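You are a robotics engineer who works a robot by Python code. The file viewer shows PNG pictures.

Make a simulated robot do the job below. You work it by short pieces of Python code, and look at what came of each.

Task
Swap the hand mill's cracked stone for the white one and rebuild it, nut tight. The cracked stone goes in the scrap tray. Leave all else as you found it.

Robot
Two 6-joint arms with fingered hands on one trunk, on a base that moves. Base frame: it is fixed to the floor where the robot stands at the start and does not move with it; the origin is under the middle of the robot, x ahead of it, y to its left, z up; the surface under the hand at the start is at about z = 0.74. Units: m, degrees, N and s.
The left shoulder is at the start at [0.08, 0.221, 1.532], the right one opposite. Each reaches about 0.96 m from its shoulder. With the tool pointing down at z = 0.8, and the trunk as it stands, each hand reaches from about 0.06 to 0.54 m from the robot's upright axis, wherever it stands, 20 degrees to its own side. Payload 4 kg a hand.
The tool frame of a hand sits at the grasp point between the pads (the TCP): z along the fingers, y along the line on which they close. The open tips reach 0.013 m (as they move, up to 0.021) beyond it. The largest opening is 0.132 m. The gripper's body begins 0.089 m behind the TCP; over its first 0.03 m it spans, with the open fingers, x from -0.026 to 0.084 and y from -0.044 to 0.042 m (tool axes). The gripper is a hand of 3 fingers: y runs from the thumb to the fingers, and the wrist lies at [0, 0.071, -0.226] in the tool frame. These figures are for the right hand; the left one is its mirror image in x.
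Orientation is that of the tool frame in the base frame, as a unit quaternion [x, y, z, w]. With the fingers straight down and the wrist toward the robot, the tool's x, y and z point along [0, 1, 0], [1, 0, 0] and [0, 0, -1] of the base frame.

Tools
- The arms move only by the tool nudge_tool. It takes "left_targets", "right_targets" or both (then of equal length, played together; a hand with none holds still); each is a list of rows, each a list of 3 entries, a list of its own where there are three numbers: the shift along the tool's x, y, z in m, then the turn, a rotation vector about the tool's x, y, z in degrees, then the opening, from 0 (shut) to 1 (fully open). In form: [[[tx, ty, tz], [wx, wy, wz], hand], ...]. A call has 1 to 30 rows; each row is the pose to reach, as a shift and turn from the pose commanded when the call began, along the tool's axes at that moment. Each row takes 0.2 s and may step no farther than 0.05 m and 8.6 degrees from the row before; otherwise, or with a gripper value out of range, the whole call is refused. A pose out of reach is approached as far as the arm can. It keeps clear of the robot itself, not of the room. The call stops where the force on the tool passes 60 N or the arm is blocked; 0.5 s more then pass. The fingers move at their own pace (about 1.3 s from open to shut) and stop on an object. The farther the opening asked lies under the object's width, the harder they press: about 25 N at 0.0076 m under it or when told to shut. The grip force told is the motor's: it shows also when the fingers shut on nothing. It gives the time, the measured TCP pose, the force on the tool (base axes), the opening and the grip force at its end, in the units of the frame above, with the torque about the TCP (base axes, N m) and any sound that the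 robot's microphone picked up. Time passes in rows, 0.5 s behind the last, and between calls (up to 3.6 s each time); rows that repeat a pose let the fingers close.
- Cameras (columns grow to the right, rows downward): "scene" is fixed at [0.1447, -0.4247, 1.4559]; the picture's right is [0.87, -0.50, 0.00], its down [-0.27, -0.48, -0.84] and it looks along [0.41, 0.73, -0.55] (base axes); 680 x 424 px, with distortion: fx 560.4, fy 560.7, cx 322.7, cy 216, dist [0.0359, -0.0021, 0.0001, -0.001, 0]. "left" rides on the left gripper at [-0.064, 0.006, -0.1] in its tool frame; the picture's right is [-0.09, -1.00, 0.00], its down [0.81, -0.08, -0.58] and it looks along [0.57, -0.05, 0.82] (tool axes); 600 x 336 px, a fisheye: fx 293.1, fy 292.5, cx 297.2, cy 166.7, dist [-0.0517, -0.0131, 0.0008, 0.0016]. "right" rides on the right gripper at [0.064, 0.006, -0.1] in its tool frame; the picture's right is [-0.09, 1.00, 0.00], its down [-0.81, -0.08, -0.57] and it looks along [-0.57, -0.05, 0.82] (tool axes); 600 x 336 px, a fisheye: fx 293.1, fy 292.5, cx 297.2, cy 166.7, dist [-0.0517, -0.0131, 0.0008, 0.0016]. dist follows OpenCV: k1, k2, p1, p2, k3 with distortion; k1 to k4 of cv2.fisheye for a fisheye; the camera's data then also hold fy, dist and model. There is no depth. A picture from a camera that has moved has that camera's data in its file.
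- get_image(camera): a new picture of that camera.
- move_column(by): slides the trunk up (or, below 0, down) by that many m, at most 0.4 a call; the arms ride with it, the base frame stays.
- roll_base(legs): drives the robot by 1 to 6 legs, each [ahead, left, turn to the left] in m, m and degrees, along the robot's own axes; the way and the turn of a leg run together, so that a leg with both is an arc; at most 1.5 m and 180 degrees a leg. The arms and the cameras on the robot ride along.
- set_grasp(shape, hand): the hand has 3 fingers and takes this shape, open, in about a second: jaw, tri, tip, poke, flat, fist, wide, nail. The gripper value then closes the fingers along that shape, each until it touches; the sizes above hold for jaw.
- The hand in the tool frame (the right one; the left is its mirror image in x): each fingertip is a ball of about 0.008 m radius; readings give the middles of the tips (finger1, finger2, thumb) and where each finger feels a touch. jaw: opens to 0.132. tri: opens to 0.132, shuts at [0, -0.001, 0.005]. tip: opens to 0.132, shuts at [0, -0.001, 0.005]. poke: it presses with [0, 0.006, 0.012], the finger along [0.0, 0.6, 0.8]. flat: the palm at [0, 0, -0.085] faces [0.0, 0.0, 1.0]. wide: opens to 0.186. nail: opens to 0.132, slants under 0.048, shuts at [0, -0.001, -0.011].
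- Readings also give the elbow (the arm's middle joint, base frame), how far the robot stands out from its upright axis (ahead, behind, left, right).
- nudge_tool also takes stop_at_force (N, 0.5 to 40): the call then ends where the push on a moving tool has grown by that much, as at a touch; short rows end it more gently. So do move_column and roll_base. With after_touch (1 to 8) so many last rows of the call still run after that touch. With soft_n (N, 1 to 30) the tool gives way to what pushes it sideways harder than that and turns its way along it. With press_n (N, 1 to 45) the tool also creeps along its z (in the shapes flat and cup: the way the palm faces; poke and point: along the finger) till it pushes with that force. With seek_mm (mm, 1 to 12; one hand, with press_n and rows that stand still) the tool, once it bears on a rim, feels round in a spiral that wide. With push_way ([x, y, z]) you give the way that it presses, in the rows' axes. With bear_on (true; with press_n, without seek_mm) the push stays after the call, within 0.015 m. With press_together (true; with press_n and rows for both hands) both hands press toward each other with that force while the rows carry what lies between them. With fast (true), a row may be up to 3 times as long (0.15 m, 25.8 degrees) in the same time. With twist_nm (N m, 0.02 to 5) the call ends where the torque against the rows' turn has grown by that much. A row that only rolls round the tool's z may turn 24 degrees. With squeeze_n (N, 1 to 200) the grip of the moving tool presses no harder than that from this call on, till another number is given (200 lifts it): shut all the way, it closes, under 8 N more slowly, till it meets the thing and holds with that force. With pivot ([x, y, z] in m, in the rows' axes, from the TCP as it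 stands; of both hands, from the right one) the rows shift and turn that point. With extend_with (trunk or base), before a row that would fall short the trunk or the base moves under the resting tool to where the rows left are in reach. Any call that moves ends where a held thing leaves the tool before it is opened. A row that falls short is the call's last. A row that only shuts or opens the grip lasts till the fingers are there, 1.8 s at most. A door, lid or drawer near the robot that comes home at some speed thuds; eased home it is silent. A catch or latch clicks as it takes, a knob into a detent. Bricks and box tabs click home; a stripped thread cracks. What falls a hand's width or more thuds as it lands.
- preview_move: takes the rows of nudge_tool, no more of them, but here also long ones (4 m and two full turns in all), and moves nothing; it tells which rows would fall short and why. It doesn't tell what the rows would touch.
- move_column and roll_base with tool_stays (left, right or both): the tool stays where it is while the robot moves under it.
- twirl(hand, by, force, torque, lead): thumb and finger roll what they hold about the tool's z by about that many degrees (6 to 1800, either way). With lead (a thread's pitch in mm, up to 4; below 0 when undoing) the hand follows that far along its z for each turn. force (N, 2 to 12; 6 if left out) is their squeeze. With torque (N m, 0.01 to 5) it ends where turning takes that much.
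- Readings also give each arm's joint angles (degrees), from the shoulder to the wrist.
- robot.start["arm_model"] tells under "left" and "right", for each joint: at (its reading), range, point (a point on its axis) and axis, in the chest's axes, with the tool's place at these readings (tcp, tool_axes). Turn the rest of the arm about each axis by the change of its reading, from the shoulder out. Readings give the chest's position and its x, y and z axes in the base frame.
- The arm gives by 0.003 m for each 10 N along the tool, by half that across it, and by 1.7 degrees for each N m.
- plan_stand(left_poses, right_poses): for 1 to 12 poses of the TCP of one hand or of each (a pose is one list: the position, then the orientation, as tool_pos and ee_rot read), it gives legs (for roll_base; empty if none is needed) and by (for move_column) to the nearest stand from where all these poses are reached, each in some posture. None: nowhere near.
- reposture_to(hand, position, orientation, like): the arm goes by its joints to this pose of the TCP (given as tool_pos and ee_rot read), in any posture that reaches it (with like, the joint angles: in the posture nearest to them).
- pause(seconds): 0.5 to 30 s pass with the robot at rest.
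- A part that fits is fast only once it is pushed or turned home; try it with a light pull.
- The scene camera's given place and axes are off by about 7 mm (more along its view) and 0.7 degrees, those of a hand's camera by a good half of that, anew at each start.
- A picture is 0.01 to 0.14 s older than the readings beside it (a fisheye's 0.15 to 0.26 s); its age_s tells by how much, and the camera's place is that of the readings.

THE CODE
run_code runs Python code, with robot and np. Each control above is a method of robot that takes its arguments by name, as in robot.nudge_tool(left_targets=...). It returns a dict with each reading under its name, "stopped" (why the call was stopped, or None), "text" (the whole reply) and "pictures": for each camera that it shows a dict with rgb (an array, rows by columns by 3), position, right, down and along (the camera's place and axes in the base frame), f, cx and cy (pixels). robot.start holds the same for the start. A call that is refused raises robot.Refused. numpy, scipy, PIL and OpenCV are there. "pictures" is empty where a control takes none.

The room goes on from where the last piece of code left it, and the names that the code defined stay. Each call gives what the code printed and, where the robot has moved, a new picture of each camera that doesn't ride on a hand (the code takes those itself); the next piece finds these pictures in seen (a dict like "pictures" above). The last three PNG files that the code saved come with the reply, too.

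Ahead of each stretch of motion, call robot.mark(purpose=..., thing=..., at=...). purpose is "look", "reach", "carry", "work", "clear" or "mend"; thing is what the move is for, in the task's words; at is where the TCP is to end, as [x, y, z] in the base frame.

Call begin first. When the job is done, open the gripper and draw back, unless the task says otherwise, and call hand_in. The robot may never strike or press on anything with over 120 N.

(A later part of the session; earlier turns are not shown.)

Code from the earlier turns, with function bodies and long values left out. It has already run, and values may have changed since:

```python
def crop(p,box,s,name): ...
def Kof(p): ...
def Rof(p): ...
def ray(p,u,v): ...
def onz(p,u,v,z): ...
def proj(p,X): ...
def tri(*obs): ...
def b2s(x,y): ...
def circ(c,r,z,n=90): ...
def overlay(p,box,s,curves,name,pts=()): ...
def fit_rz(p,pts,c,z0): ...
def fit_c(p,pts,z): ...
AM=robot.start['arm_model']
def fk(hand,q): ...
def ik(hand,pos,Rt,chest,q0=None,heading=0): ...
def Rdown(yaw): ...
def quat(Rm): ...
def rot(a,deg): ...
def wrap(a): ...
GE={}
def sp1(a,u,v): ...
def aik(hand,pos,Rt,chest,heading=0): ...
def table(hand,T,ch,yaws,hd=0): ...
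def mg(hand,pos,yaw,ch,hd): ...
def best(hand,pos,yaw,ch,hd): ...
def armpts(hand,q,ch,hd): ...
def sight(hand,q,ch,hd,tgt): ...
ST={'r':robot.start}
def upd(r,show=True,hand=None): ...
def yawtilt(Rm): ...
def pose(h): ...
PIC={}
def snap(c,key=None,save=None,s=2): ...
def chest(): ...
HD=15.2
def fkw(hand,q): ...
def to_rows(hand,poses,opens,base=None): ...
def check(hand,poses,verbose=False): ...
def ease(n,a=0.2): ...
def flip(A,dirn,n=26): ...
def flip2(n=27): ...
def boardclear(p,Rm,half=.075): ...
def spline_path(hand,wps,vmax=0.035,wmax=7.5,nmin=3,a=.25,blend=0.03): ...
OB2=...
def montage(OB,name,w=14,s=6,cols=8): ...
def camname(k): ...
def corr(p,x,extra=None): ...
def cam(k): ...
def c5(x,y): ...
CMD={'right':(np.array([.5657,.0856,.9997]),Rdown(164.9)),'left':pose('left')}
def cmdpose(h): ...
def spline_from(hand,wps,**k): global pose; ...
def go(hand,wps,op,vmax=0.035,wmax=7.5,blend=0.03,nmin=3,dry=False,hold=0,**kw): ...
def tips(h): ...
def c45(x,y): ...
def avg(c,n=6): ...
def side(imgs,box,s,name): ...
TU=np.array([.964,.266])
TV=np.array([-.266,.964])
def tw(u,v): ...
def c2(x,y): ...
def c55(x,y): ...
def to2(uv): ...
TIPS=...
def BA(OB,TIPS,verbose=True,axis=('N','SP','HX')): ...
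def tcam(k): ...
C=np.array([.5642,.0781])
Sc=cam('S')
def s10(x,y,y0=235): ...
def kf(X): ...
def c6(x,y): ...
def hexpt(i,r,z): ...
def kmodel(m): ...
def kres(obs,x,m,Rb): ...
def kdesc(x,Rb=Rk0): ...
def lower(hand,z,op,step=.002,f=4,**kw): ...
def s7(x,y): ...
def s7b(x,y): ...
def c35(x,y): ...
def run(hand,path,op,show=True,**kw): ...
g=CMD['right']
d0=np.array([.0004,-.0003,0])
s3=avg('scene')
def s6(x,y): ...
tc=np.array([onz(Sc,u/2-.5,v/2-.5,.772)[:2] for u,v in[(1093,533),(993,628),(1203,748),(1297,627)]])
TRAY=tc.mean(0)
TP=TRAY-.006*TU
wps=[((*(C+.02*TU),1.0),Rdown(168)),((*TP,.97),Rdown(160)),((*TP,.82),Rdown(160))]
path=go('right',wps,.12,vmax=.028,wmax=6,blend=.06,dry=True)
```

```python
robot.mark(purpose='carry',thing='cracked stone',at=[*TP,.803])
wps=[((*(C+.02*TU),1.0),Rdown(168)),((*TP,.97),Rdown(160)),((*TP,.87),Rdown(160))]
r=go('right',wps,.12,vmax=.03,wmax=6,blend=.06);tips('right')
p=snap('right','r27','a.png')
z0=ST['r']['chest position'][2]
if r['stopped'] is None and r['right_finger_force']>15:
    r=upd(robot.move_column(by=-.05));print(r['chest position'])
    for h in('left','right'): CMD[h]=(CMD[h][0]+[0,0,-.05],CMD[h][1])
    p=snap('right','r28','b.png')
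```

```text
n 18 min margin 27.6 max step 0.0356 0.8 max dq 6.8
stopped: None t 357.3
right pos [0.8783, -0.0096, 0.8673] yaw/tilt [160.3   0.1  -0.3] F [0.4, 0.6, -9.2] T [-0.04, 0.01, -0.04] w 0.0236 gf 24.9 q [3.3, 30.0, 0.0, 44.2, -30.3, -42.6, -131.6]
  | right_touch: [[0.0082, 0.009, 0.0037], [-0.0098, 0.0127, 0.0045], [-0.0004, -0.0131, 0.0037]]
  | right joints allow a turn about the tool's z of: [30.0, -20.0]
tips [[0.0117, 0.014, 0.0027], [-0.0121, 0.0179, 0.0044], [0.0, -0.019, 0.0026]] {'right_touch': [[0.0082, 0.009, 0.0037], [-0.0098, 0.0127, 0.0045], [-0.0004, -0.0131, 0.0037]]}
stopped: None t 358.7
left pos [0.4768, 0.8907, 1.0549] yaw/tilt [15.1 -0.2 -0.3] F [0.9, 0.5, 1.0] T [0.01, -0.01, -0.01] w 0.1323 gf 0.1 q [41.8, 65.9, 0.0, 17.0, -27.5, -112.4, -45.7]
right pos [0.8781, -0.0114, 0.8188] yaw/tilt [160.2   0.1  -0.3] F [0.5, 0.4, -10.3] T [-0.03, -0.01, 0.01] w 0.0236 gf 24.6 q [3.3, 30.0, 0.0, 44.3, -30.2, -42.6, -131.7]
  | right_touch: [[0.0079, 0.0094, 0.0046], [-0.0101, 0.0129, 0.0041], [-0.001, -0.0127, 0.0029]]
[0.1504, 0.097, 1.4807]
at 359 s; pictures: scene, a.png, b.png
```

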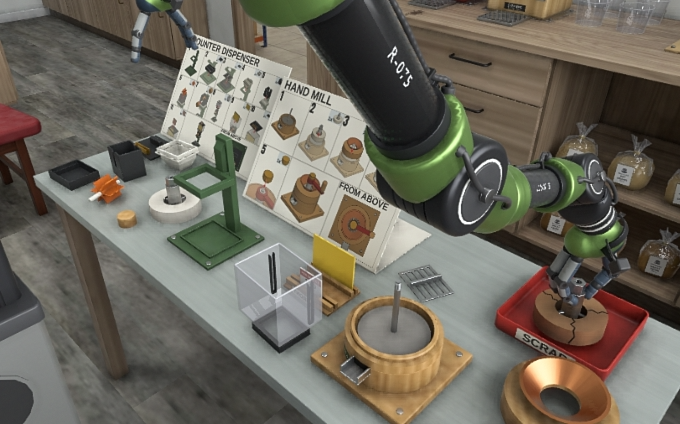

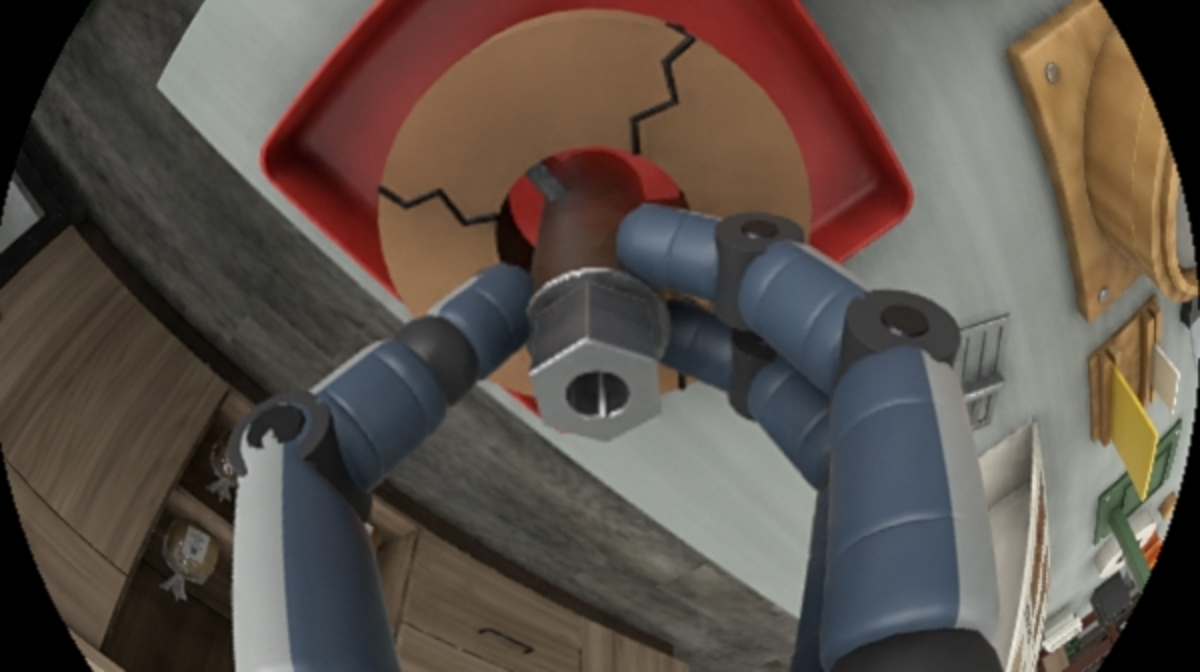

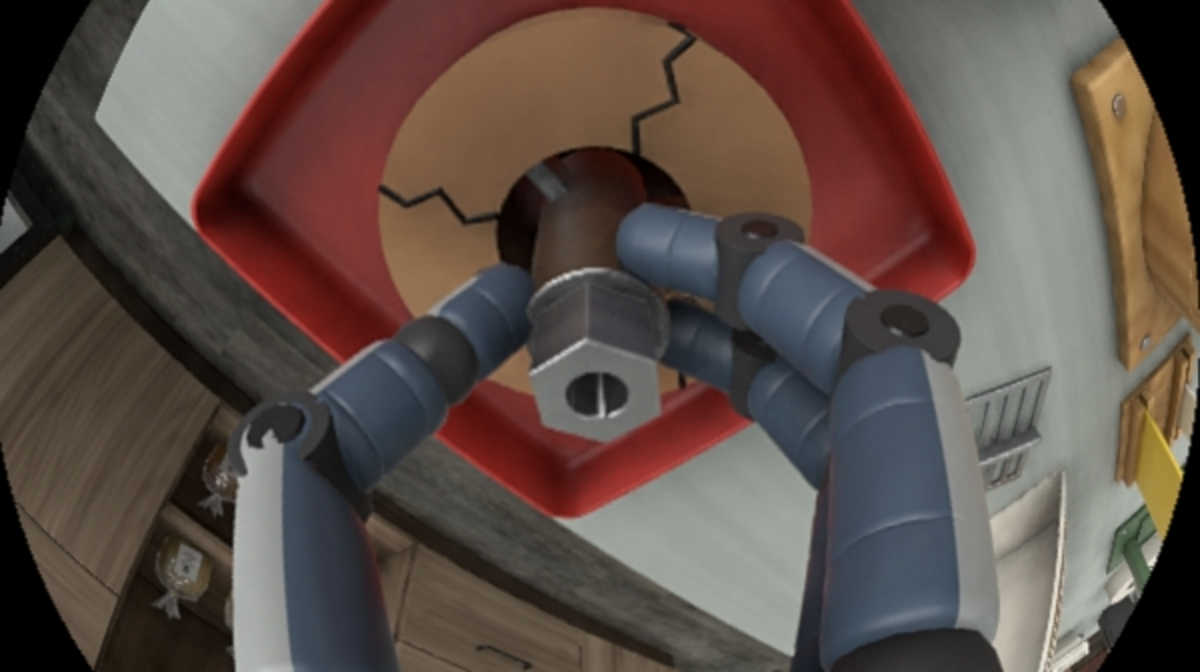

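```python
r=lower('right',.795,.12,step=.002,f=9);tips('right')
if r['stopped']:
    g=CMD['right']
    robot.mark(purpose='clear',thing='cracked stone',at=[*TP,.89])
    r=run('right',[g,g],[.25,.4])
    r=go('right',[((g[0][0],g[0][1],.89),g[1])],(.4,.6),vmax=.03)
    snap('right','r29','a.png')
    s3=avg('scene');PIC['S10']=s3;crop(s3,(300,230,680,424),3.5,'b.png')
    snap('left','l2','c.png')
```

```text
stopped: stopped in row 9 (right hand): the force on the tool changed by as much as was asked; the commanded pose now lies on the row's line, as far along as the tool got t 360.9
right pos [0.8783, -0.0096, 0.8089] yaw/tilt [160.2   0.1  -0.3] F [-1.2, 1.2, -6.2] T [-0.02, -0.06, -0.01] w 0.0237 gf 25.2 q [3.4, 31.1, 0.0, 40.9, -31.5, -40.6, -130.0]
  | right_touch: [[0.0078, 0.0096, 0.0034], [-0.0103, 0.0134, 0.0041], [-0.0017, -0.013, 0.0028]]
  | right joints allow a turn about the tool's z of: [20.0, -20.0]
  | stopped in row 9 (right hand): the force on the tool changed by as much as was asked; the commanded pose now lies on the row's line, as far along as the tool got
  (cmd on line) [ 0.8765 -0.0109  0.8089] 0.0022
tips [[0.0117, 0.014, 0.0027], [-0.0121, 0.0179, 0.0044], [0.0, -0.019, 0.0026]] {'right_touch': [[0.0078, 0.0096, 0.0034], [-0.0103, 0.0134, 0.0041], [-0.0017, -0.013, 0.0028]]}
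stopped: None t 362.6
right pos [0.8775, -0.0111, 0.81] yaw/tilt [160.2   0.1  -0.3] F [0.5, -0.3, 0.2] T [0.02, 0.02, 0.01] w 0.0517 gf 0.1 q [3.4, 31.3, 0.0, 40.5, -31.6, -40.4, -129.8]
  | right joints allow a turn about the tool's z of: [20.0, -20.0]
n 4 min margin 32.0 max step 0.0246 0.4 max dq 7.8
stopped: None t 364.1
right pos [0.8764, -0.0103, 0.8891] yaw/tilt [160.2  -0.1  -0.2] F [0.3, -0.4, -1.4] T [0.02, 0.0, 0.0] w 0.0786 gf 0.1 q [3.4, 26.2, 0.0, 62.8, -24.0, -55.9, -140.8]
  | right joints allow a turn about the tool's z of: [70.0, -20.0]
at 364 s; pictures: scene, a.png, b.png, c.png
```

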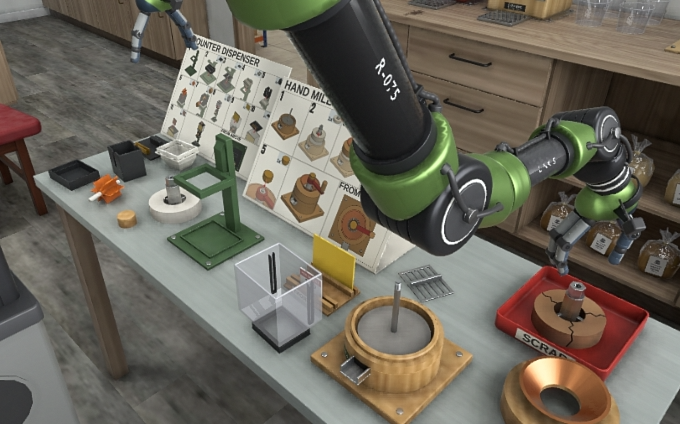

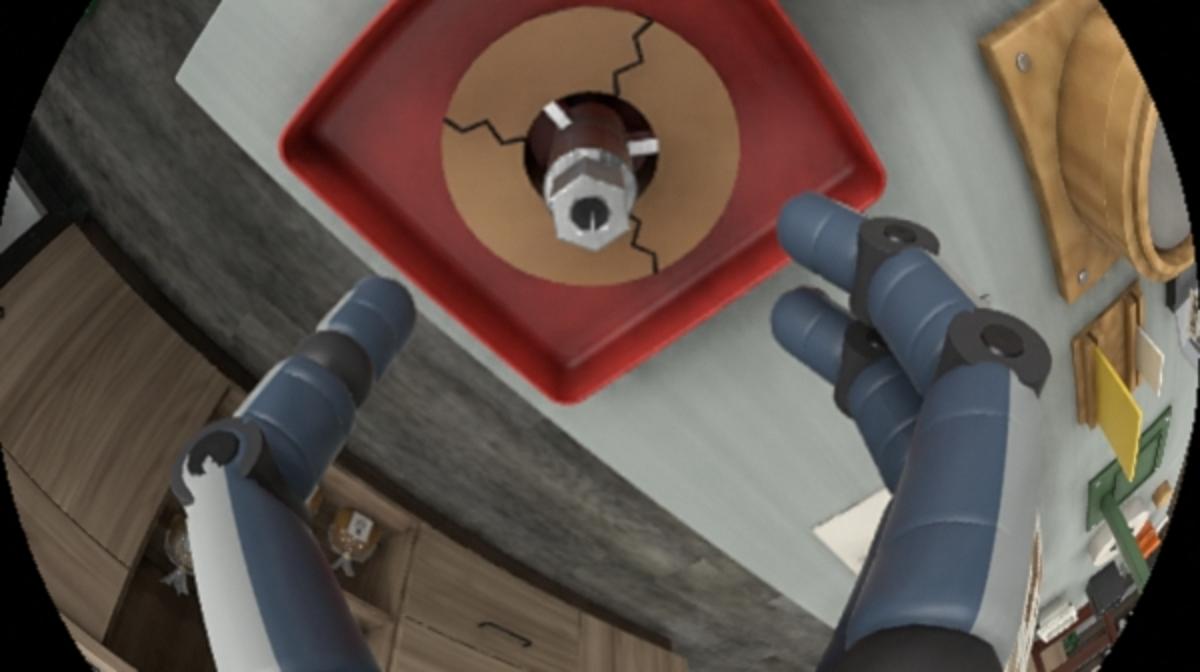

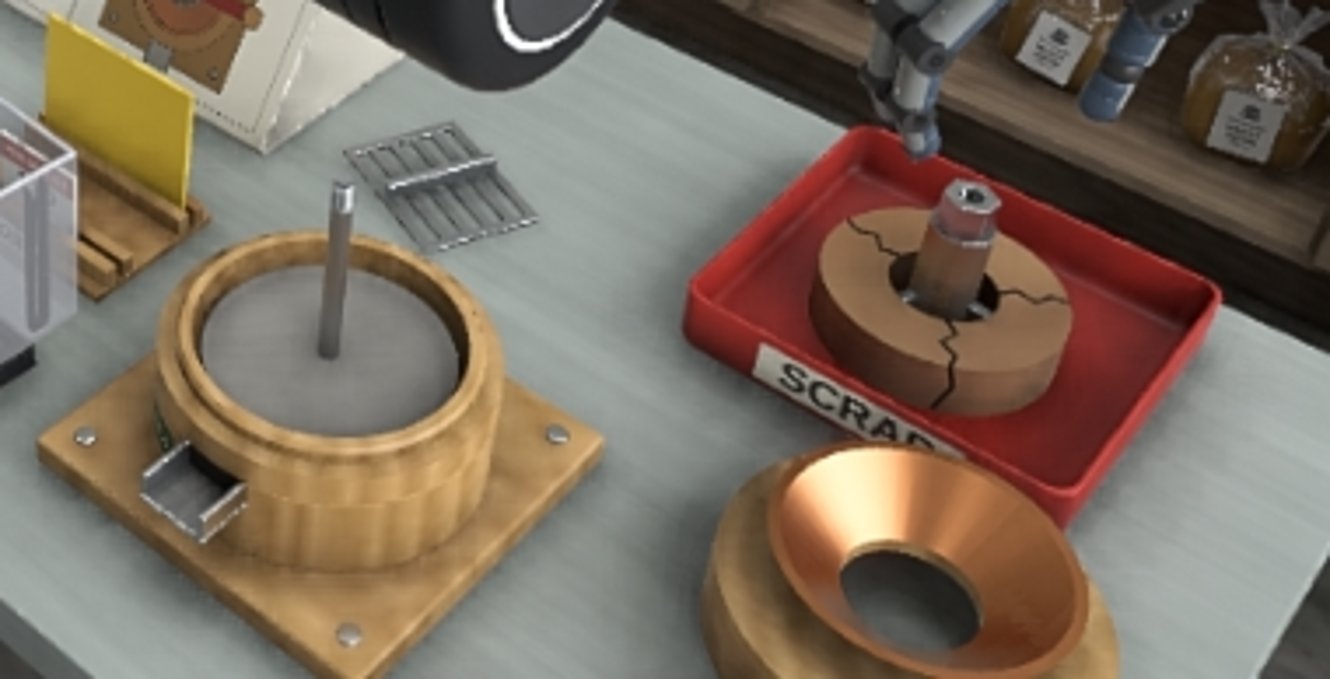

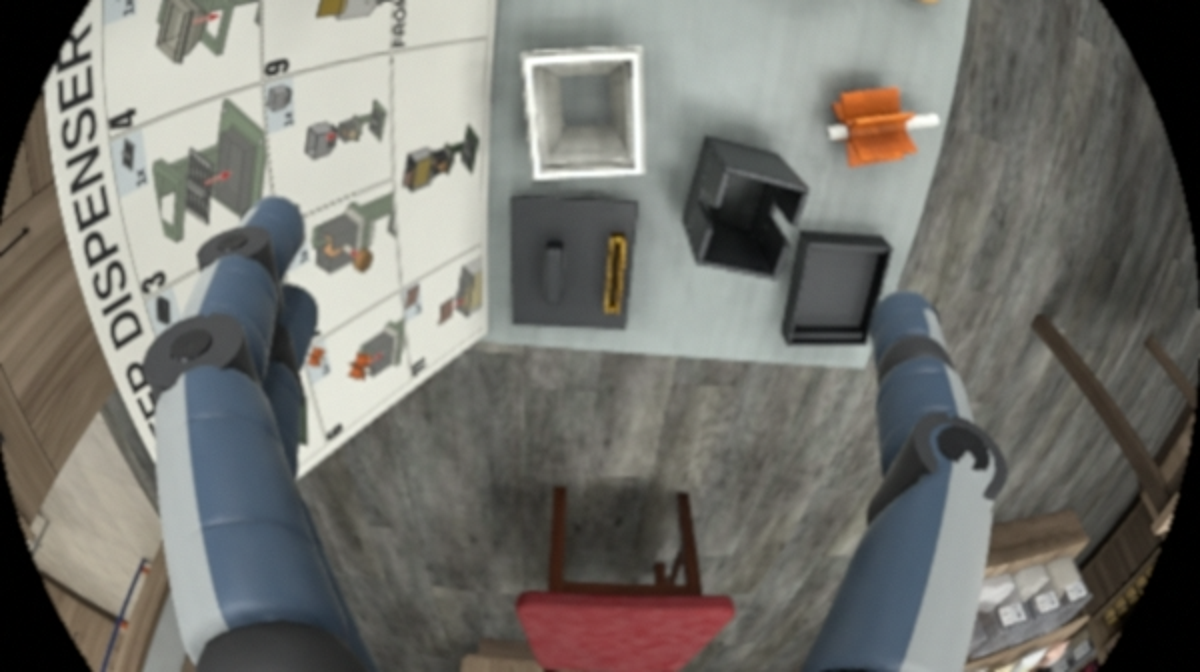

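```python
Sc=cam('S');L0=cam('l0')
WH,e=tri((Sc,110+545/9-.5,150+250/9-.5),(L0,330+494/8-.5,10+470/8-.5));print('hub top',WH,e)
print('scene only',onz(Sc,110+545/9-.5,150+250/9-.5,.828),'left only',onz(L0,330+494/8-.5,10+470/8-.5,.828))
print('post top',[onz(Sc,447/2,272/2,z) for z in(.96,.97,.98)],'ring',[[onz(Sc,u/2,v/2,z) for u,v in[(347,355),(403,385),(465,357),(412,326)]] for z in(.87,)])
A=np.array(AM['left']['axis']);g_=GE['left'];print('straight q4',AM['left']['at'][3]-sp1(A[3]/np.linalg.norm(A[3]),g_['E']-g_['S'],g_['W']-g_['E']))
ch=np.array(ST['r']['chest position'])
table('left',{'st':(.397,.707,.80),'sthi':(.397,.707,1.0),'mid':(.45,.35,1.02),'mill':(*C,.87),'millhi':(*C,1.0)},ch,list(range(165,346,15)),HD);print(list(range(165,346,15)))
def planeclear(x):
    d=9
    for a,b,c in [((.554,.682,.745),(.674,.288,.74),(.685,.7145,1.016)),((.49,1.12,.74),(.59,.73,.74),(.622,1.154,1.011))]:
        a,b,c=map(np.array,(a,b,c));M=np.array([b-a,c-a]).T;t=np.clip(np.linalg.lstsq(M,x-a,rcond=None)[0],0,1);d=min(d,np.linalg.norm(a+M@t-x))
    t=np.clip(x[2],.74,.98);d=min(d,np.linalg.norm(x-[.478,.56,t])-.025)
    return d
def handclear(p,Rm,half=.08,sg=-1):
    return min(planeclear(p+Rm@np.array(v))-rr for v,rr in [((0,half,.005),.012),((0,-half,.005),.012),((0,.06,-.04),.015),((0,-.06,-.04),.015),((.064*sg,0,-.1),.025),((0,0,-.12),.05),((0,.035,-.175),.045),((0,.071,-.226),.055)])
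ql=np.array(ST['r']['left_joint angles'])
for tgt,yw in [((.397,.707,.97),275),((.37,.74,1.0),285)]:
    qq,m=best('left',tgt,yw,ch,HD);print(tgt,np.round(qq),m)
    for t in np.linspace(0,1,11):
        p,Rm=fkw('left',ql+(qq-ql)*t);print('  ',round(t,1),p,np.round(yawtilt(Rm)),round(handclear(p,Rm),3))
```

```text
hub top [0.3986 0.707  0.8281] [0.0009682675365640067, 0.000968267536563848]
scene only [0.398  0.7083 0.828 ] left only [0.3995 0.7066 0.828 ]
post top [array([0.4906, 0.5825, 0.96  ]), array([0.4836, 0.5621, 0.97  ]), array([0.4767, 0.5416, 0.98  ])] ring [[array([0.3872, 0.6276, 0.87  ]), array([0.4173, 0.5397, 0.87  ]), array([0.4931, 0.5622, 0.87  ]), array([0.4688, 0.6557, 0.87  ])]]
straight q4 12.119017408004336
st         37/24   46/23   54/19   37/11   14/-     -/-    19/1    40/13   53/20   44/23   35/24   26/23   19/19 
sthi       11/11   19/19   27/13   22/4     6/-     -/-     9/-    25/7    25/15   18/18    9/9     0/0     -/-  
mid         8/0     -/-     4/-     8/4    10/10   12/12    5/5     -/-     -/-     -/-     -/-     -/-     -/-  
mill       16/-    34/9    44/17   35/21   26/23   18/18   10/10    3/3     -/-     -/-     -/-     -/-     -/-  
millhi     10/-    25/6    26/15   18/18   10/10    2/2     -/-     -/-     -/-     -/-     -/-     -/-     -/-  
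[165, 180, 195, 210, 225, 240, 255, 270, 285, 300, 315, 330, 345]
(0.397, 0.707, 0.97) [  37.    3.    0.  107.  -26.  -80. -140.] 32.097128305078
   0.0 [0.4747 0.8885 1.0606] [15.  0.  0.] 0.123
   0.1 [0.4883 0.8813 1.0339] [ 6.  5. -1.] 0.104
   0.2 [0.4968 0.8697 1.0108] [356.   8.  -3.] 0.094
   0.3 [0.5    0.8544 0.9913] [346.  10.  -5.] 0.093
   0.4 [0.4979 0.8361 0.9754] [336.  11.  -6.] 0.101
   0.5 [0.4908 0.8157 0.9632] [325.  11.  -8.] 0.107
   0.6 [0.4791 0.7939 0.955 ] [314.  10.  -8.] 0.108
   0.7 [0.4632 0.7715 0.9511] [304.   8.  -8.] 0.112
   0.8 [0.4438 0.7493 0.9519] [294.   6.  -6.] 0.079
   0.9 [0.4215 0.7277 0.9581] [284.   3.  -4.] 0.06
   1.0 [0.397 0.707 0.97 ] [275.   0.   0.] 0.063
(0.37, 0.74, 1.0) [  42.    7.    0.  107.  -29.  -86. -137.] 28.818619903901492
   0.0 [0.4747 0.8885 1.0606] [15.  0.  0.] 0.123
   0.1 [0.4836 0.8856 1.0392] [ 7.  4. -1.] 0.109
   0.2 [0.4878 0.8786 1.021 ] [358.   7.  -3.] 0.104
   0.3 [0.4873 0.8681 1.006 ] [349.  10.  -4.] 0.106
   0.4 [0.4821 0.8545 0.9942] [340.  11.  -5.] 0.115
   0.5 [0.4724 0.8384 0.9856] [330.  11.  -6.] 0.131
   0.6 [0.4585 0.8205 0.9804] [320.  10.  -6.] 0.141
   0.7 [0.4408 0.8012 0.9788] [311.   8.  -6.] 0.145
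   0.8 [0.4198 0.7811 0.9813] [302.   6.  -5.] 0.117
   0.9 [0.3961 0.7606 0.9882] [293.   3.  -3.] 0.1
   1.0 [0.37 0.74 1.  ] [285.   0.  -0.] 0.099
at 364 s; pictures: none, as the robot has not moved
```

```python
tgt=(.395,.712,.97);qq,m=best('left',tgt,275,ch,HD)
robot.mark(purpose='reach',thing='white stone',at=[.3986,.707,.80])
r=upd(robot.reposture_to(hand='left',position=list(tgt),orientation=quat(Rdown(275)),like=qq.tolist()),hand='left')
CMD['left']=(np.array(tgt),Rdown(275))
PIC['l3']=avg('left',4);crop(PIC['l3'],(0,0,600,336),2,'a.png')
if r['stopped'] is None and np.linalg.norm(pose('left')[0]-tgt)<.006:
    r=go('left',[((.3986,.707,.87),Rdown(275))],(1,.42),vmax=.022,nmin=6);tips('left')
    PIC['l4']=avg('left',4);crop(PIC['l4'],(0,0,600,336),2,'b.png')
    s3=avg('scene');PIC['S11']=s3;crop(s3,(90,60,290,280),5,'c.png')
```

```text
stopped: None t 368.0
left pos [0.3951, 0.7122, 0.9706] yaw/tilt [275.    0.   -0.2] F [0.3, 0.9, 0.3] T [0.0, 0.03, 0.01] w 0.1323 gf 0.0 q [37.9, 3.3, 0.0, 107.9, -25.7, -80.3, -140.7]
n 6 min margin 32.2 max step 0.0202 0.2 max dq 3.2
stopped: None t 369.8
left pos [0.3988, 0.7072, 0.8719] yaw/tilt [275.    0.   -0.2] F [-0.6, -0.2, 0.5] T [0.02, 0.01, 0.0] w 0.0489 gf 0.0 q [37.0, 1.2, 0.0, 93.7, -28.4, -66.2, -132.2]
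  | left joints allow a turn about the tool's z of: [30.0, -80.0]
tips [[-0.0118, 0.0322, 0.0044], [0.012, 0.0323, 0.0046], [-0.0008, -0.0314, 0.0027]] {}
at 370 s; pictures: scene, a.png, b.png, c.png
```

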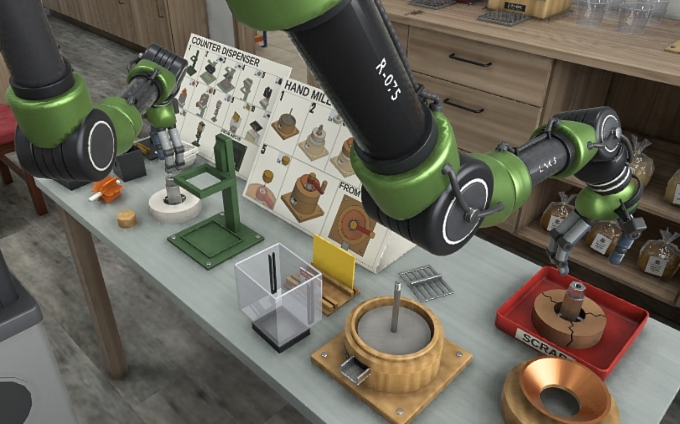

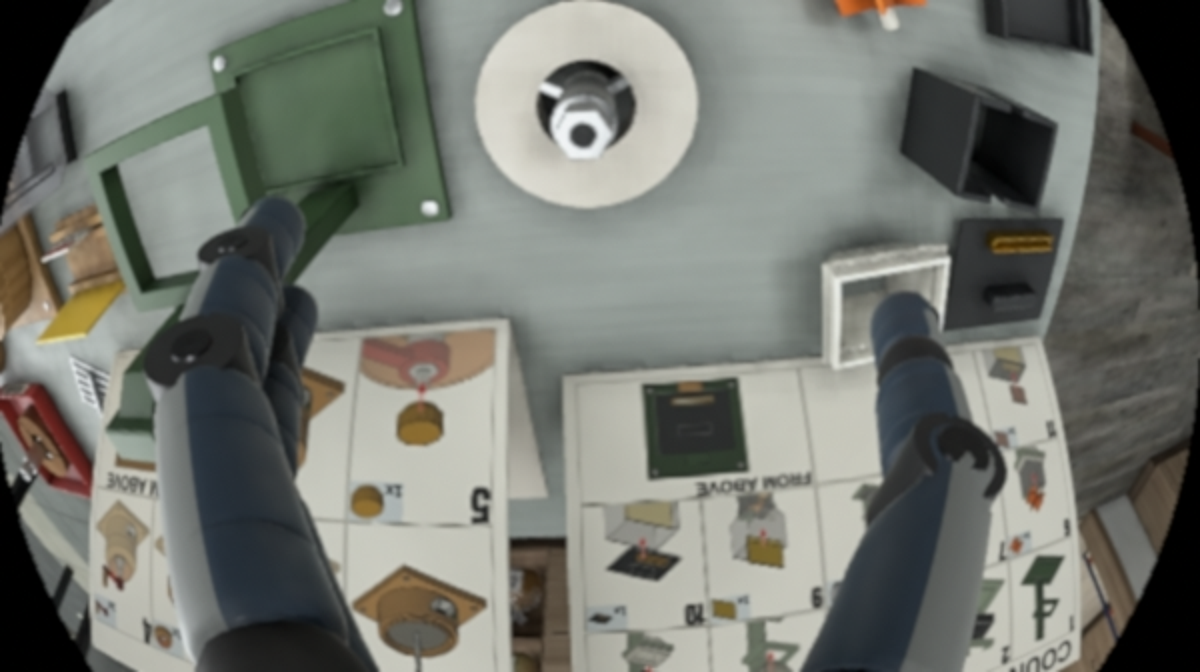

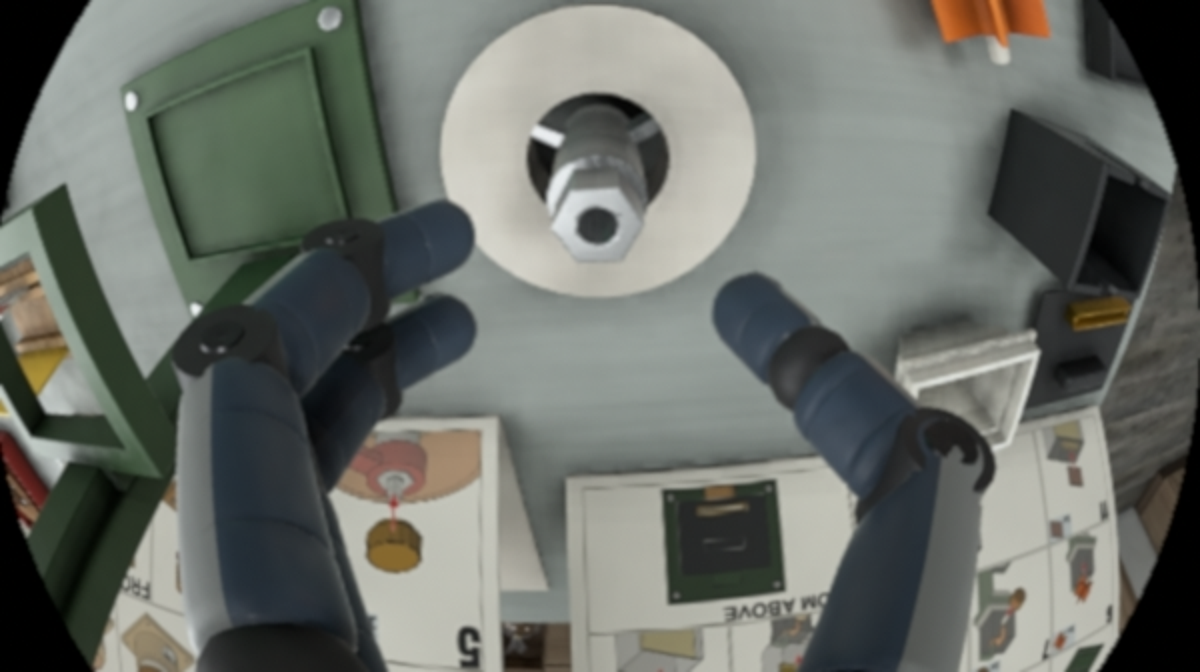

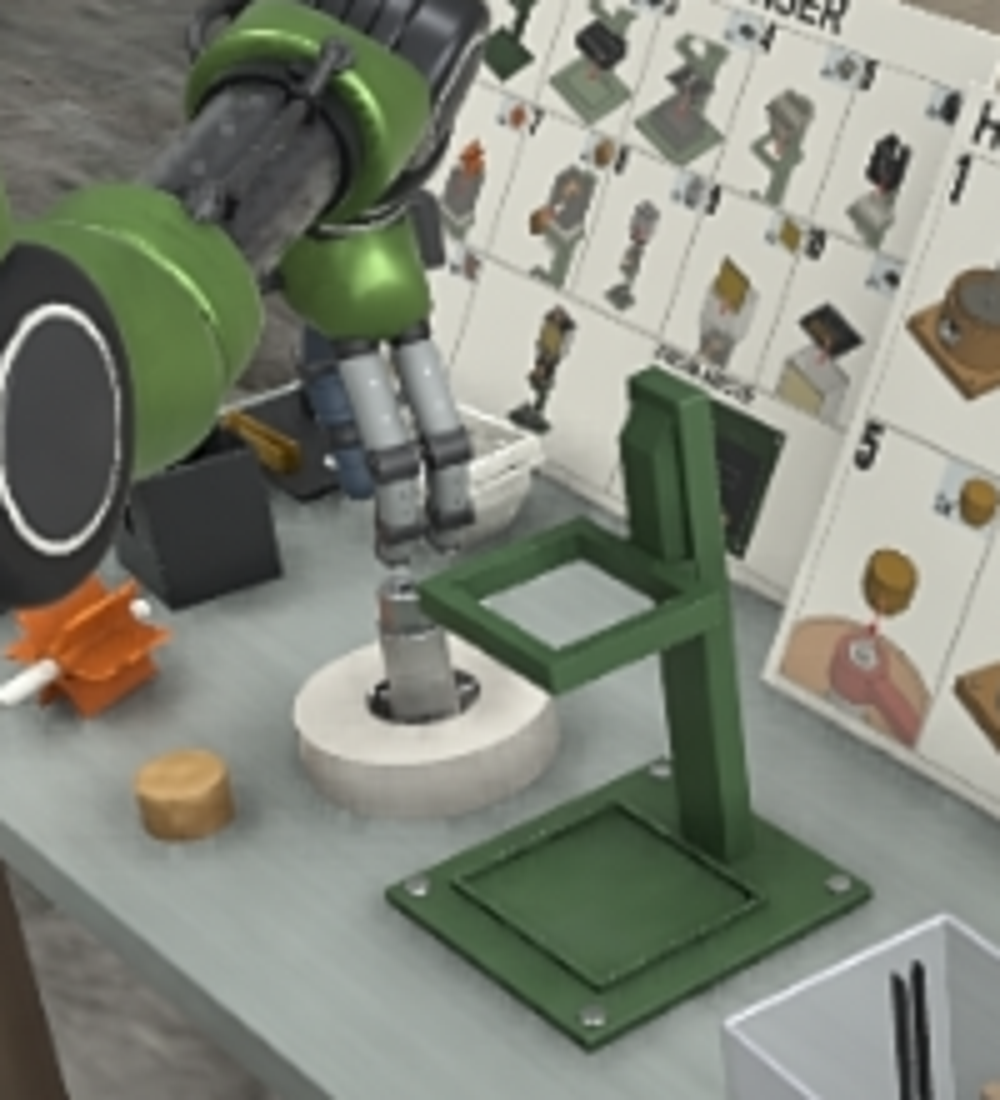

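```python
OB2['l0']=dict(WH=(783.5,137.5),BL=(563,57),DB=(508,107))
OB2['l3']=dict(WH=(582,134),G1=(393,7),G2=(219,64),G4=(430,208),BL=(509,319),DB=(563,376))
OB2['l4']=dict(WH=(597,225),G1=(329,18),G2=(131,100),BL=(499,418),DB=(566,478))
OB2['l1']=dict(TL=(852,337));OB2['l2']=dict(TL=(863,365))
OB2['S'].update(WH=(341,355.5),G1=(346.8,474.4),G2=(417.2,526.8),G4=(443.6,426.8),BL=(486,391),TL=(67,353))
montage({k:{n:v for n,v in d.items() if n in('WH','BL','DB','G1','G2','G4','TL')} for k,d in OB2.items()},'a.png')
crop(PIC['l4'],(190,0,410,200),6,'b.png')
```

```text
at 370 s; pictures: a.png, b.png
```

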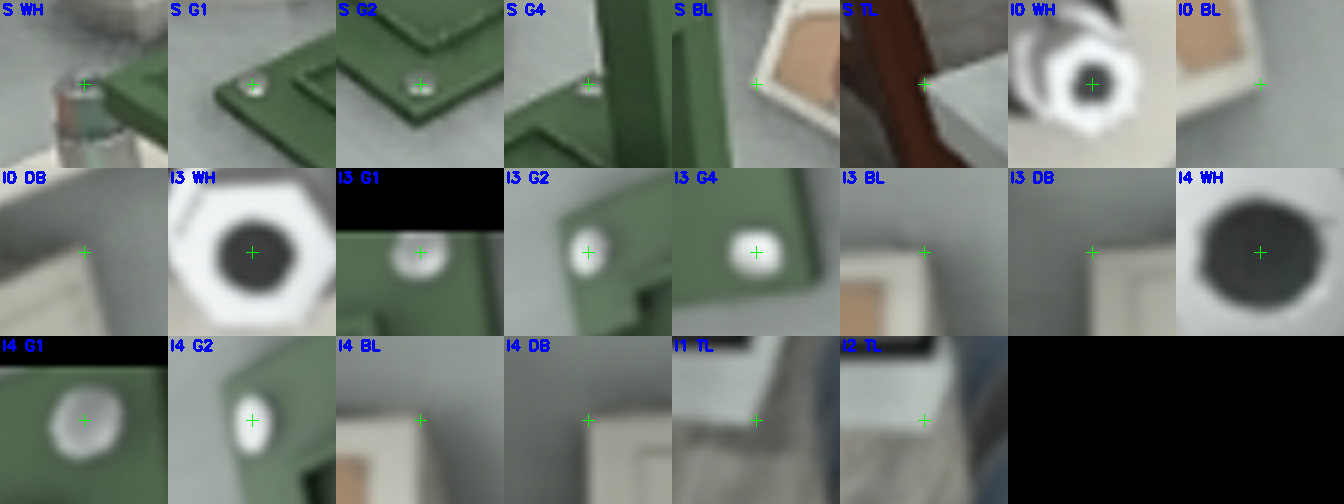

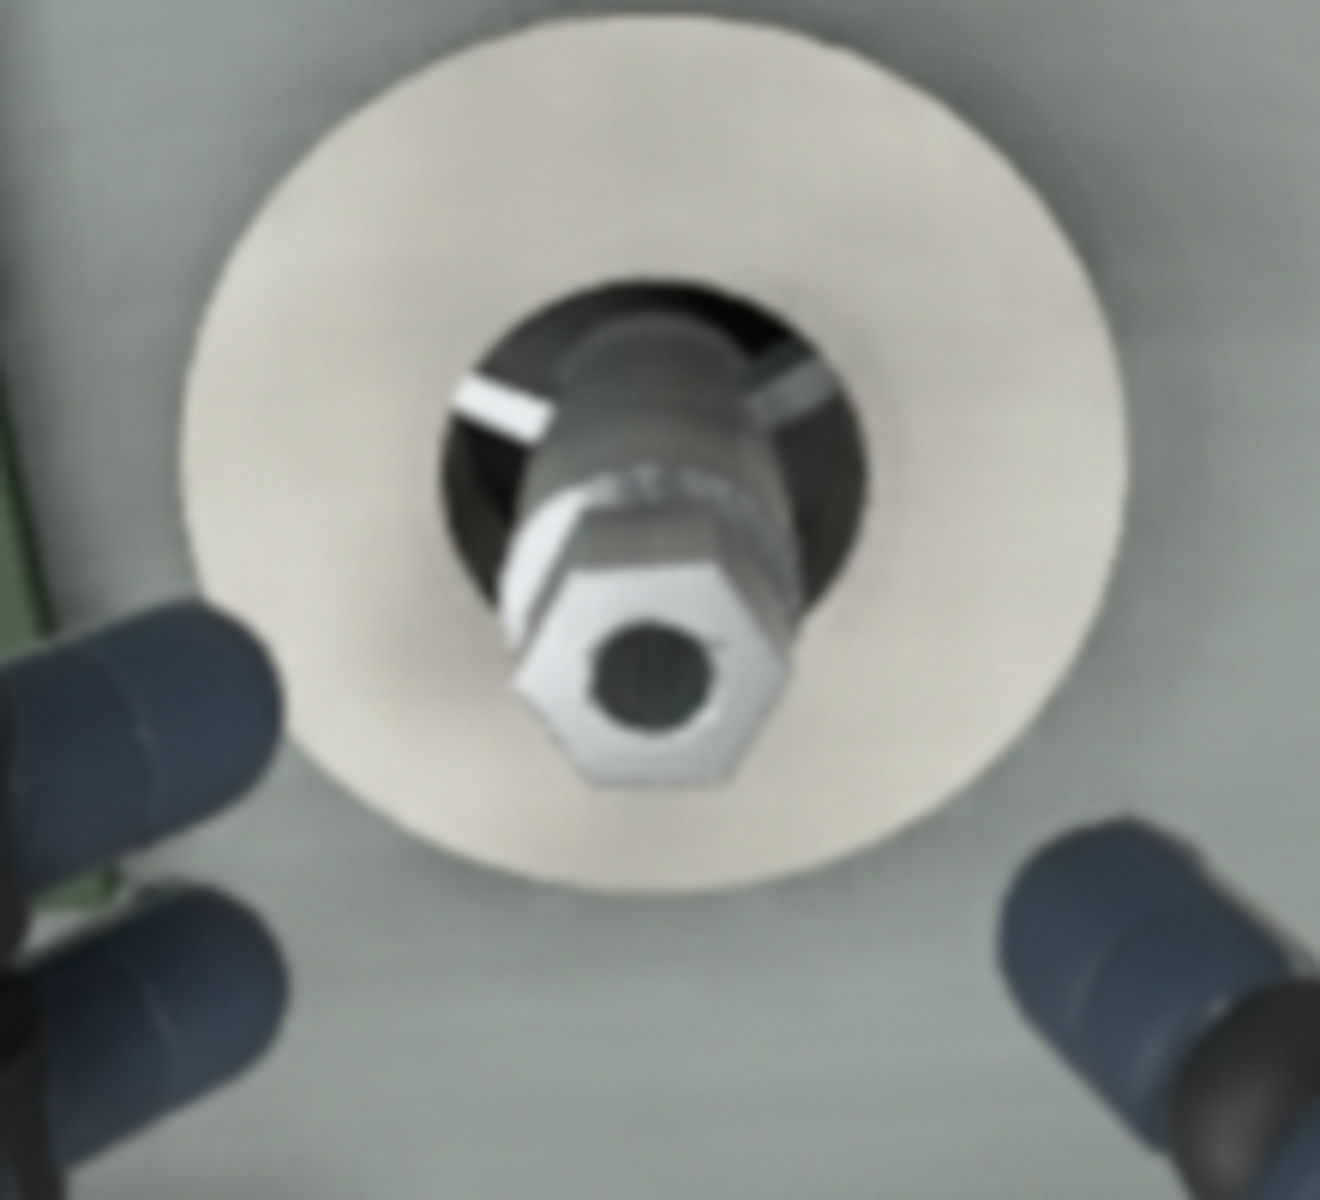

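```python
def c6l(x,y): return 190+x/6-.5,y/6-.5
OB2['l3'].update(WH=(583,135.5));OB2['l4'].update(WH=to2(c6l(651,676)),G1=(329.7,19),G2=(131,101),BL=(499,417),DB=(566,477));OB2['l1']=dict(TL=(853,338));OB2['l2']=dict(TL=(864,368));OB2['l3'].update(BL=(510,318),DB=(563,375))
OB2['S'].update(WH=(341,356))
TIPS+=[('l4',[-.012,.0322,.0046],c6l(178,708)),('l4',[.012,.0323,.0046],c6l(190,985)),('l4',[0,-.0314,.003],c6l(1108,935))]
CAL,XP=BA(OB2,TIPS)
p=cam('l4');Sc=cam('S');hz=XP['WH'][2]
hx=np.array([onz(p,*c6l(*q),hz)[:2] for q in[(512,683),(572,572),(718,561),(790,668),(729,785),(592,786)]]);hc=hx.mean(0)
print(hc,np.linalg.norm(hx-hc,axis=1),np.degrees(np.arctan2(*(hx-hc).T[::-1]))%60)
wp=[c6l(*q) for q in[(183,450),(225,275),(350,115),(520,28),(650,15),(800,38),(980,135),(1090,290),(1130,460),(1090,630),(950,785),(800,865),(650,892),(480,865),(340,785)]]
for z in(.768,.771,.774): print(z,fit_c(p,wp,z))
tp=tcam('l4');hgt=PIC['l4']['tool'][0][2]-hz
print('in tool',onz(tp,*c6l(651,676),hgt),hgt, 'bore r',np.linalg.norm(onz(p,*c6l(590,676),hz)-onz(p,*c6l(713,676),hz))/2)
for k,t,uv in TIPS[-3:]: print(proj(tp,t)[0],uv)
```

```text
rms 0.5161816372267227 max 2.5098137615768032
right [ 0.0005  0.0024 -0.0017] [0.0991 0.0706 0.1841]
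left [0.0001 0.0004 0.0009] [-0.05   -0.044  -0.0233]
scene [0.0041 0.0004 0.0037] [-0.2195 -0.0049  0.1196]
B1 [0.468  0.1326 0.7579]
B2 [ 0.51   -0.0175  0.7579]
B3 [0.6603 0.0238 0.7579]
B4 [0.6181 0.1739 0.7579]
BF [0.8512 0.3303 0.7409]
BL [0.5558 0.6833 0.7432]
DB [0.5963 0.7262 0.7442]
G1 [0.3577 0.5922 0.7482]
G2 [0.3915 0.4686 0.7476]
G4 [0.48   0.6262 0.7497]
HX [0.5641 0.078  0.8986]
N [0.5645 0.0783 0.9184]
SP [0.5643 0.0783 0.9135]
TL [0.1322 1.0458 0.739 ]
TR1 [ 0.5032 -0.3034  0.739 ]
TR2 [ 1.0558 -0.1513  0.7389]
WH [0.3996 0.708  0.8264]
{'r0': array([ 0. , -0.1,  0.5]), 'r1': array([ 0.3,  0.1, -0.1]), 'r2': array([-0.1, -0.5, -0.4]), 'r3': array([-0.5,  0.2,  0.3]), 'r4': array([-0.6,  0.4, -0.4]), 'S': array([-0., -0.,  0.]), 'r11': array([ 0.7, -0.3,  0.3]), 'r12': array([ 0.4, -0.2, -0.5]), 'r13': array([-0.2,  0.2,  0.1]), 'l0': array([ 0.1, -0.2, -0.1]), 'l3': array([ 0.3,  0.3, -0.4]), 'l4': array([-0.7,  0.1,  1.1]), 'l1': array([ 0.3,  0.1, -0.2]), 'l2': array([-0.2, -0.2,  0.1])}
[0.3999 0.7079] [0.0125 0.0123 0.0126 0.0123 0.013  0.0123] [42.738  44.7328 43.6757 45.2314 43.4076 43.8679]
0.768 (array([0.4003, 0.708 , 0.0577]), np.float64(0.0010727375181158669))
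0.771 (array([0.3993, 0.7078, 0.0568]), np.float64(0.0010567525249513612))
0.774 (array([0.3984, 0.7076, 0.0559]), np.float64(0.0010407675315510859))
in tool [ 0.0023 -0.0005  0.0455] 0.04547860030205386 bore r 0.005468323650836335
[220.2921 116.4874] (219.16666666666666, 117.5)
[222.4537 165.2377] (221.16666666666666, 163.66666666666666)
[370.6261 155.8404] (374.16666666666663, 155.33333333333334)
at 370 s; pictures: none, as the robot has not moved
```

```python
robot.mark(purpose='reach',thing='white stone',at=[.400,.7078,.7985])
r=go('left',[((.400,.7078,.7985),Rdown(275))],(.40,.30),vmax=.022)
PIC['l5']=avg('left',3);tp=tcam('l5')
overlay(tp,(190,40,410,260),5,[circ((0,0),.0055,-.028),circ((0,0),.0127,-.028),circ((0,0),.058,.028)],'a.png');tips('left')
```

```text
n 4 min margin 41.3 max step 0.0217 0.2 max dq 4.4
stopped: None t 371.2
left pos [0.4001, 0.7071, 0.7958] yaw/tilt [275.    0.   -0.2] F [-0.8, -0.4, -0.4] T [0.01, 0.05, 0.02] w 0.0389 gf 0.2 q [36.8, 3.1, 0.0, 78.8, -32.2, -55.0, -124.5]
  | left joints allow a turn about the tool's z of: [30.0, -310.0]
tips [[-0.0116, 0.0275, 0.0051], [0.0119, 0.0283, 0.0042], [0.0, -0.0286, 0.0041]] {}
at 371 s; pictures: scene, a.png
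```

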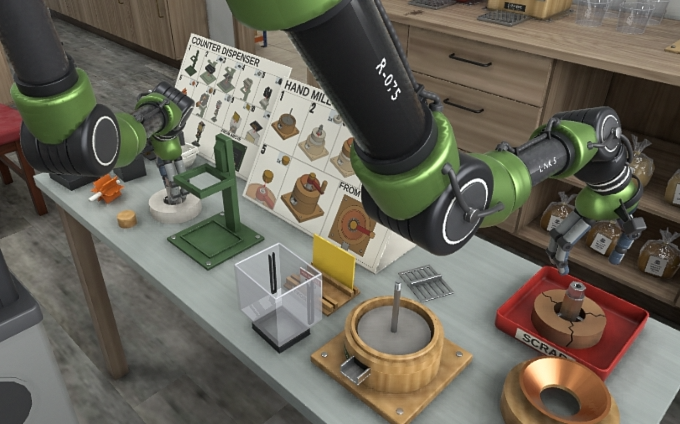

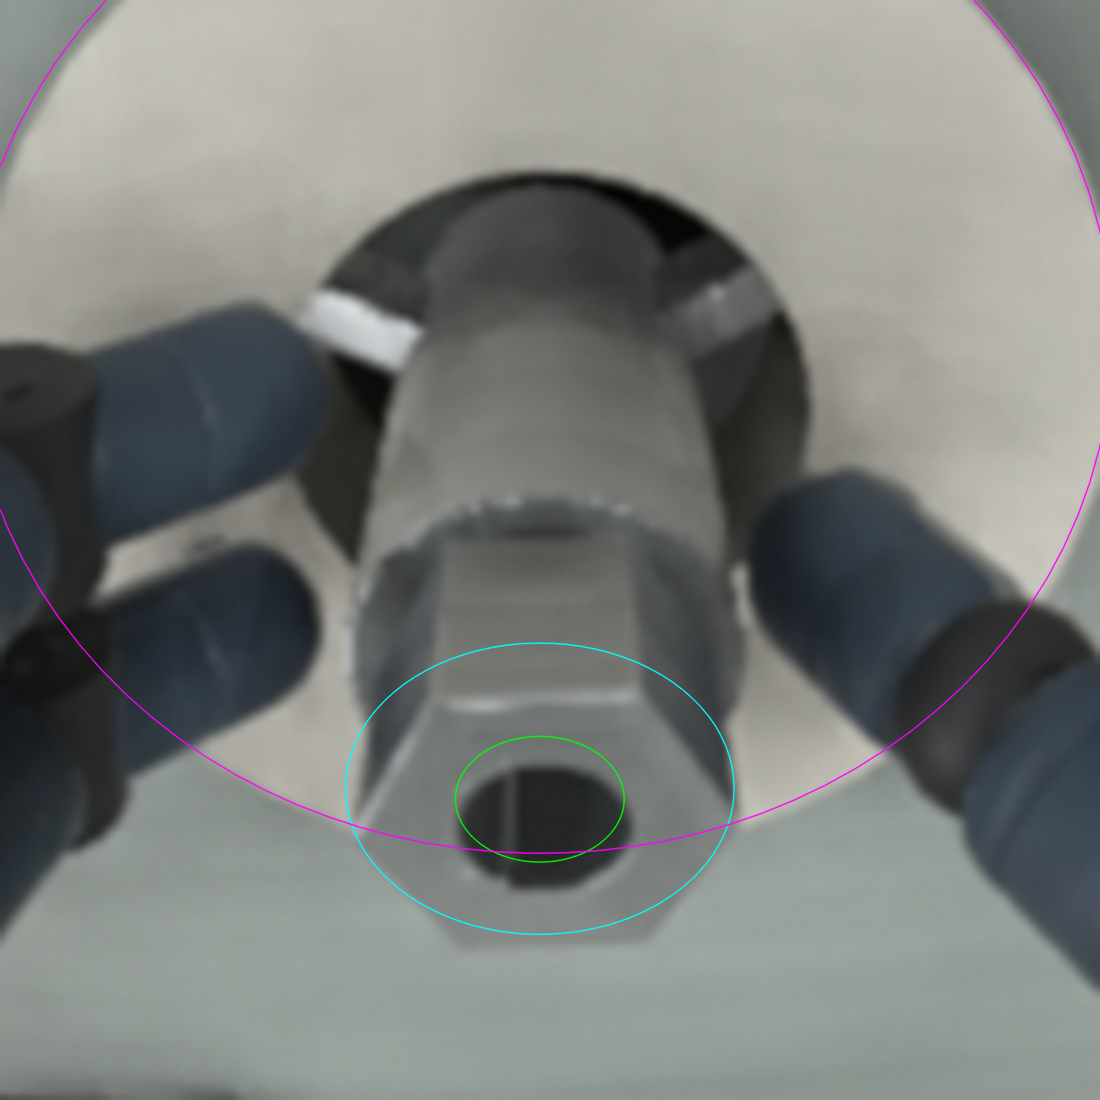

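```python
g=CMD['left'];r=run('left',[g,g],[.12,.12]);tips('left')
PIC['l6']=avg('left',3);crop(PIC['l6'],(150,0,450,260),4,'a.png')
if r['left_finger_force']>15:
    robot.mark(purpose='carry',thing='white stone',at=[*C,.99])
    r=go('left',[(g[0]+[0,0,.06],g[1]),(g[0]+[-.005,.005,.21],g[1])],.12,vmax=.028);tips('left')
    PIC['l7']=avg('left',3);crop(PIC['l7'],(150,0,450,260),4,'b.png')
```

```text
stopped: None t 372.6
left pos [0.4004, 0.7073, 0.7933] yaw/tilt [275.3   0.   -0.2] F [0.2, 2.3, 0.0] T [-0.08, 0.02, 0.09] w 0.0237 gf 24.4 q [36.9, 3.1, 0.0, 78.7, -32.2, -55.0, -124.4]
  | left_touch: [[-0.008, 0.012, 0.004], [0.0073, 0.0139, 0.0041], [0.0004, -0.0129, 0.0028]]
  | left joints allow a turn about the tool's z of: [30.0, -310.0]
tips [[-0.0118, 0.0156, 0.0035], [0.012, 0.0171, 0.0038], [0.0003, -0.019, 0.0029]] {'left_touch': [[-0.008, 0.012, 0.004], [0.0073, 0.0139, 0.0041], [0.0004, -0.0129, 0.0028]]}
n 10 min margin 28.8 max step 0.0256 0.4 max dq 4.9
stopped: None t 375.7
left pos [0.3951, 0.7123, 1.0091] yaw/tilt [275.2  -0.1  -0.2] F [-0.6, 0.1, -9.4] T [0.0, 0.01, 0.02] w 0.0216 gf 18.6 q [38.0, 5.1, 0.0, 112.7, -25.3, -86.2, -143.6]
  | left_touch: [[-0.0082, 0.0135, 0.0047], [0.0072, 0.0137, 0.0047], [0.0012, -0.0135, 0.0034]]
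  | left joints allow a turn about the tool's z of: [20.0, -50.0]
tips [[-0.0127, 0.0163, 0.0046], [0.0121, 0.0169, 0.0048], [0.0003, -0.019, 0.0029]] {'left_touch': [[-0.0082, 0.0135, 0.0047], [0.0072, 0.0137, 0.0047], [0.0012, -0.0135, 0.0034]]}
at 376 s; pictures: scene, a.png, b.png
```

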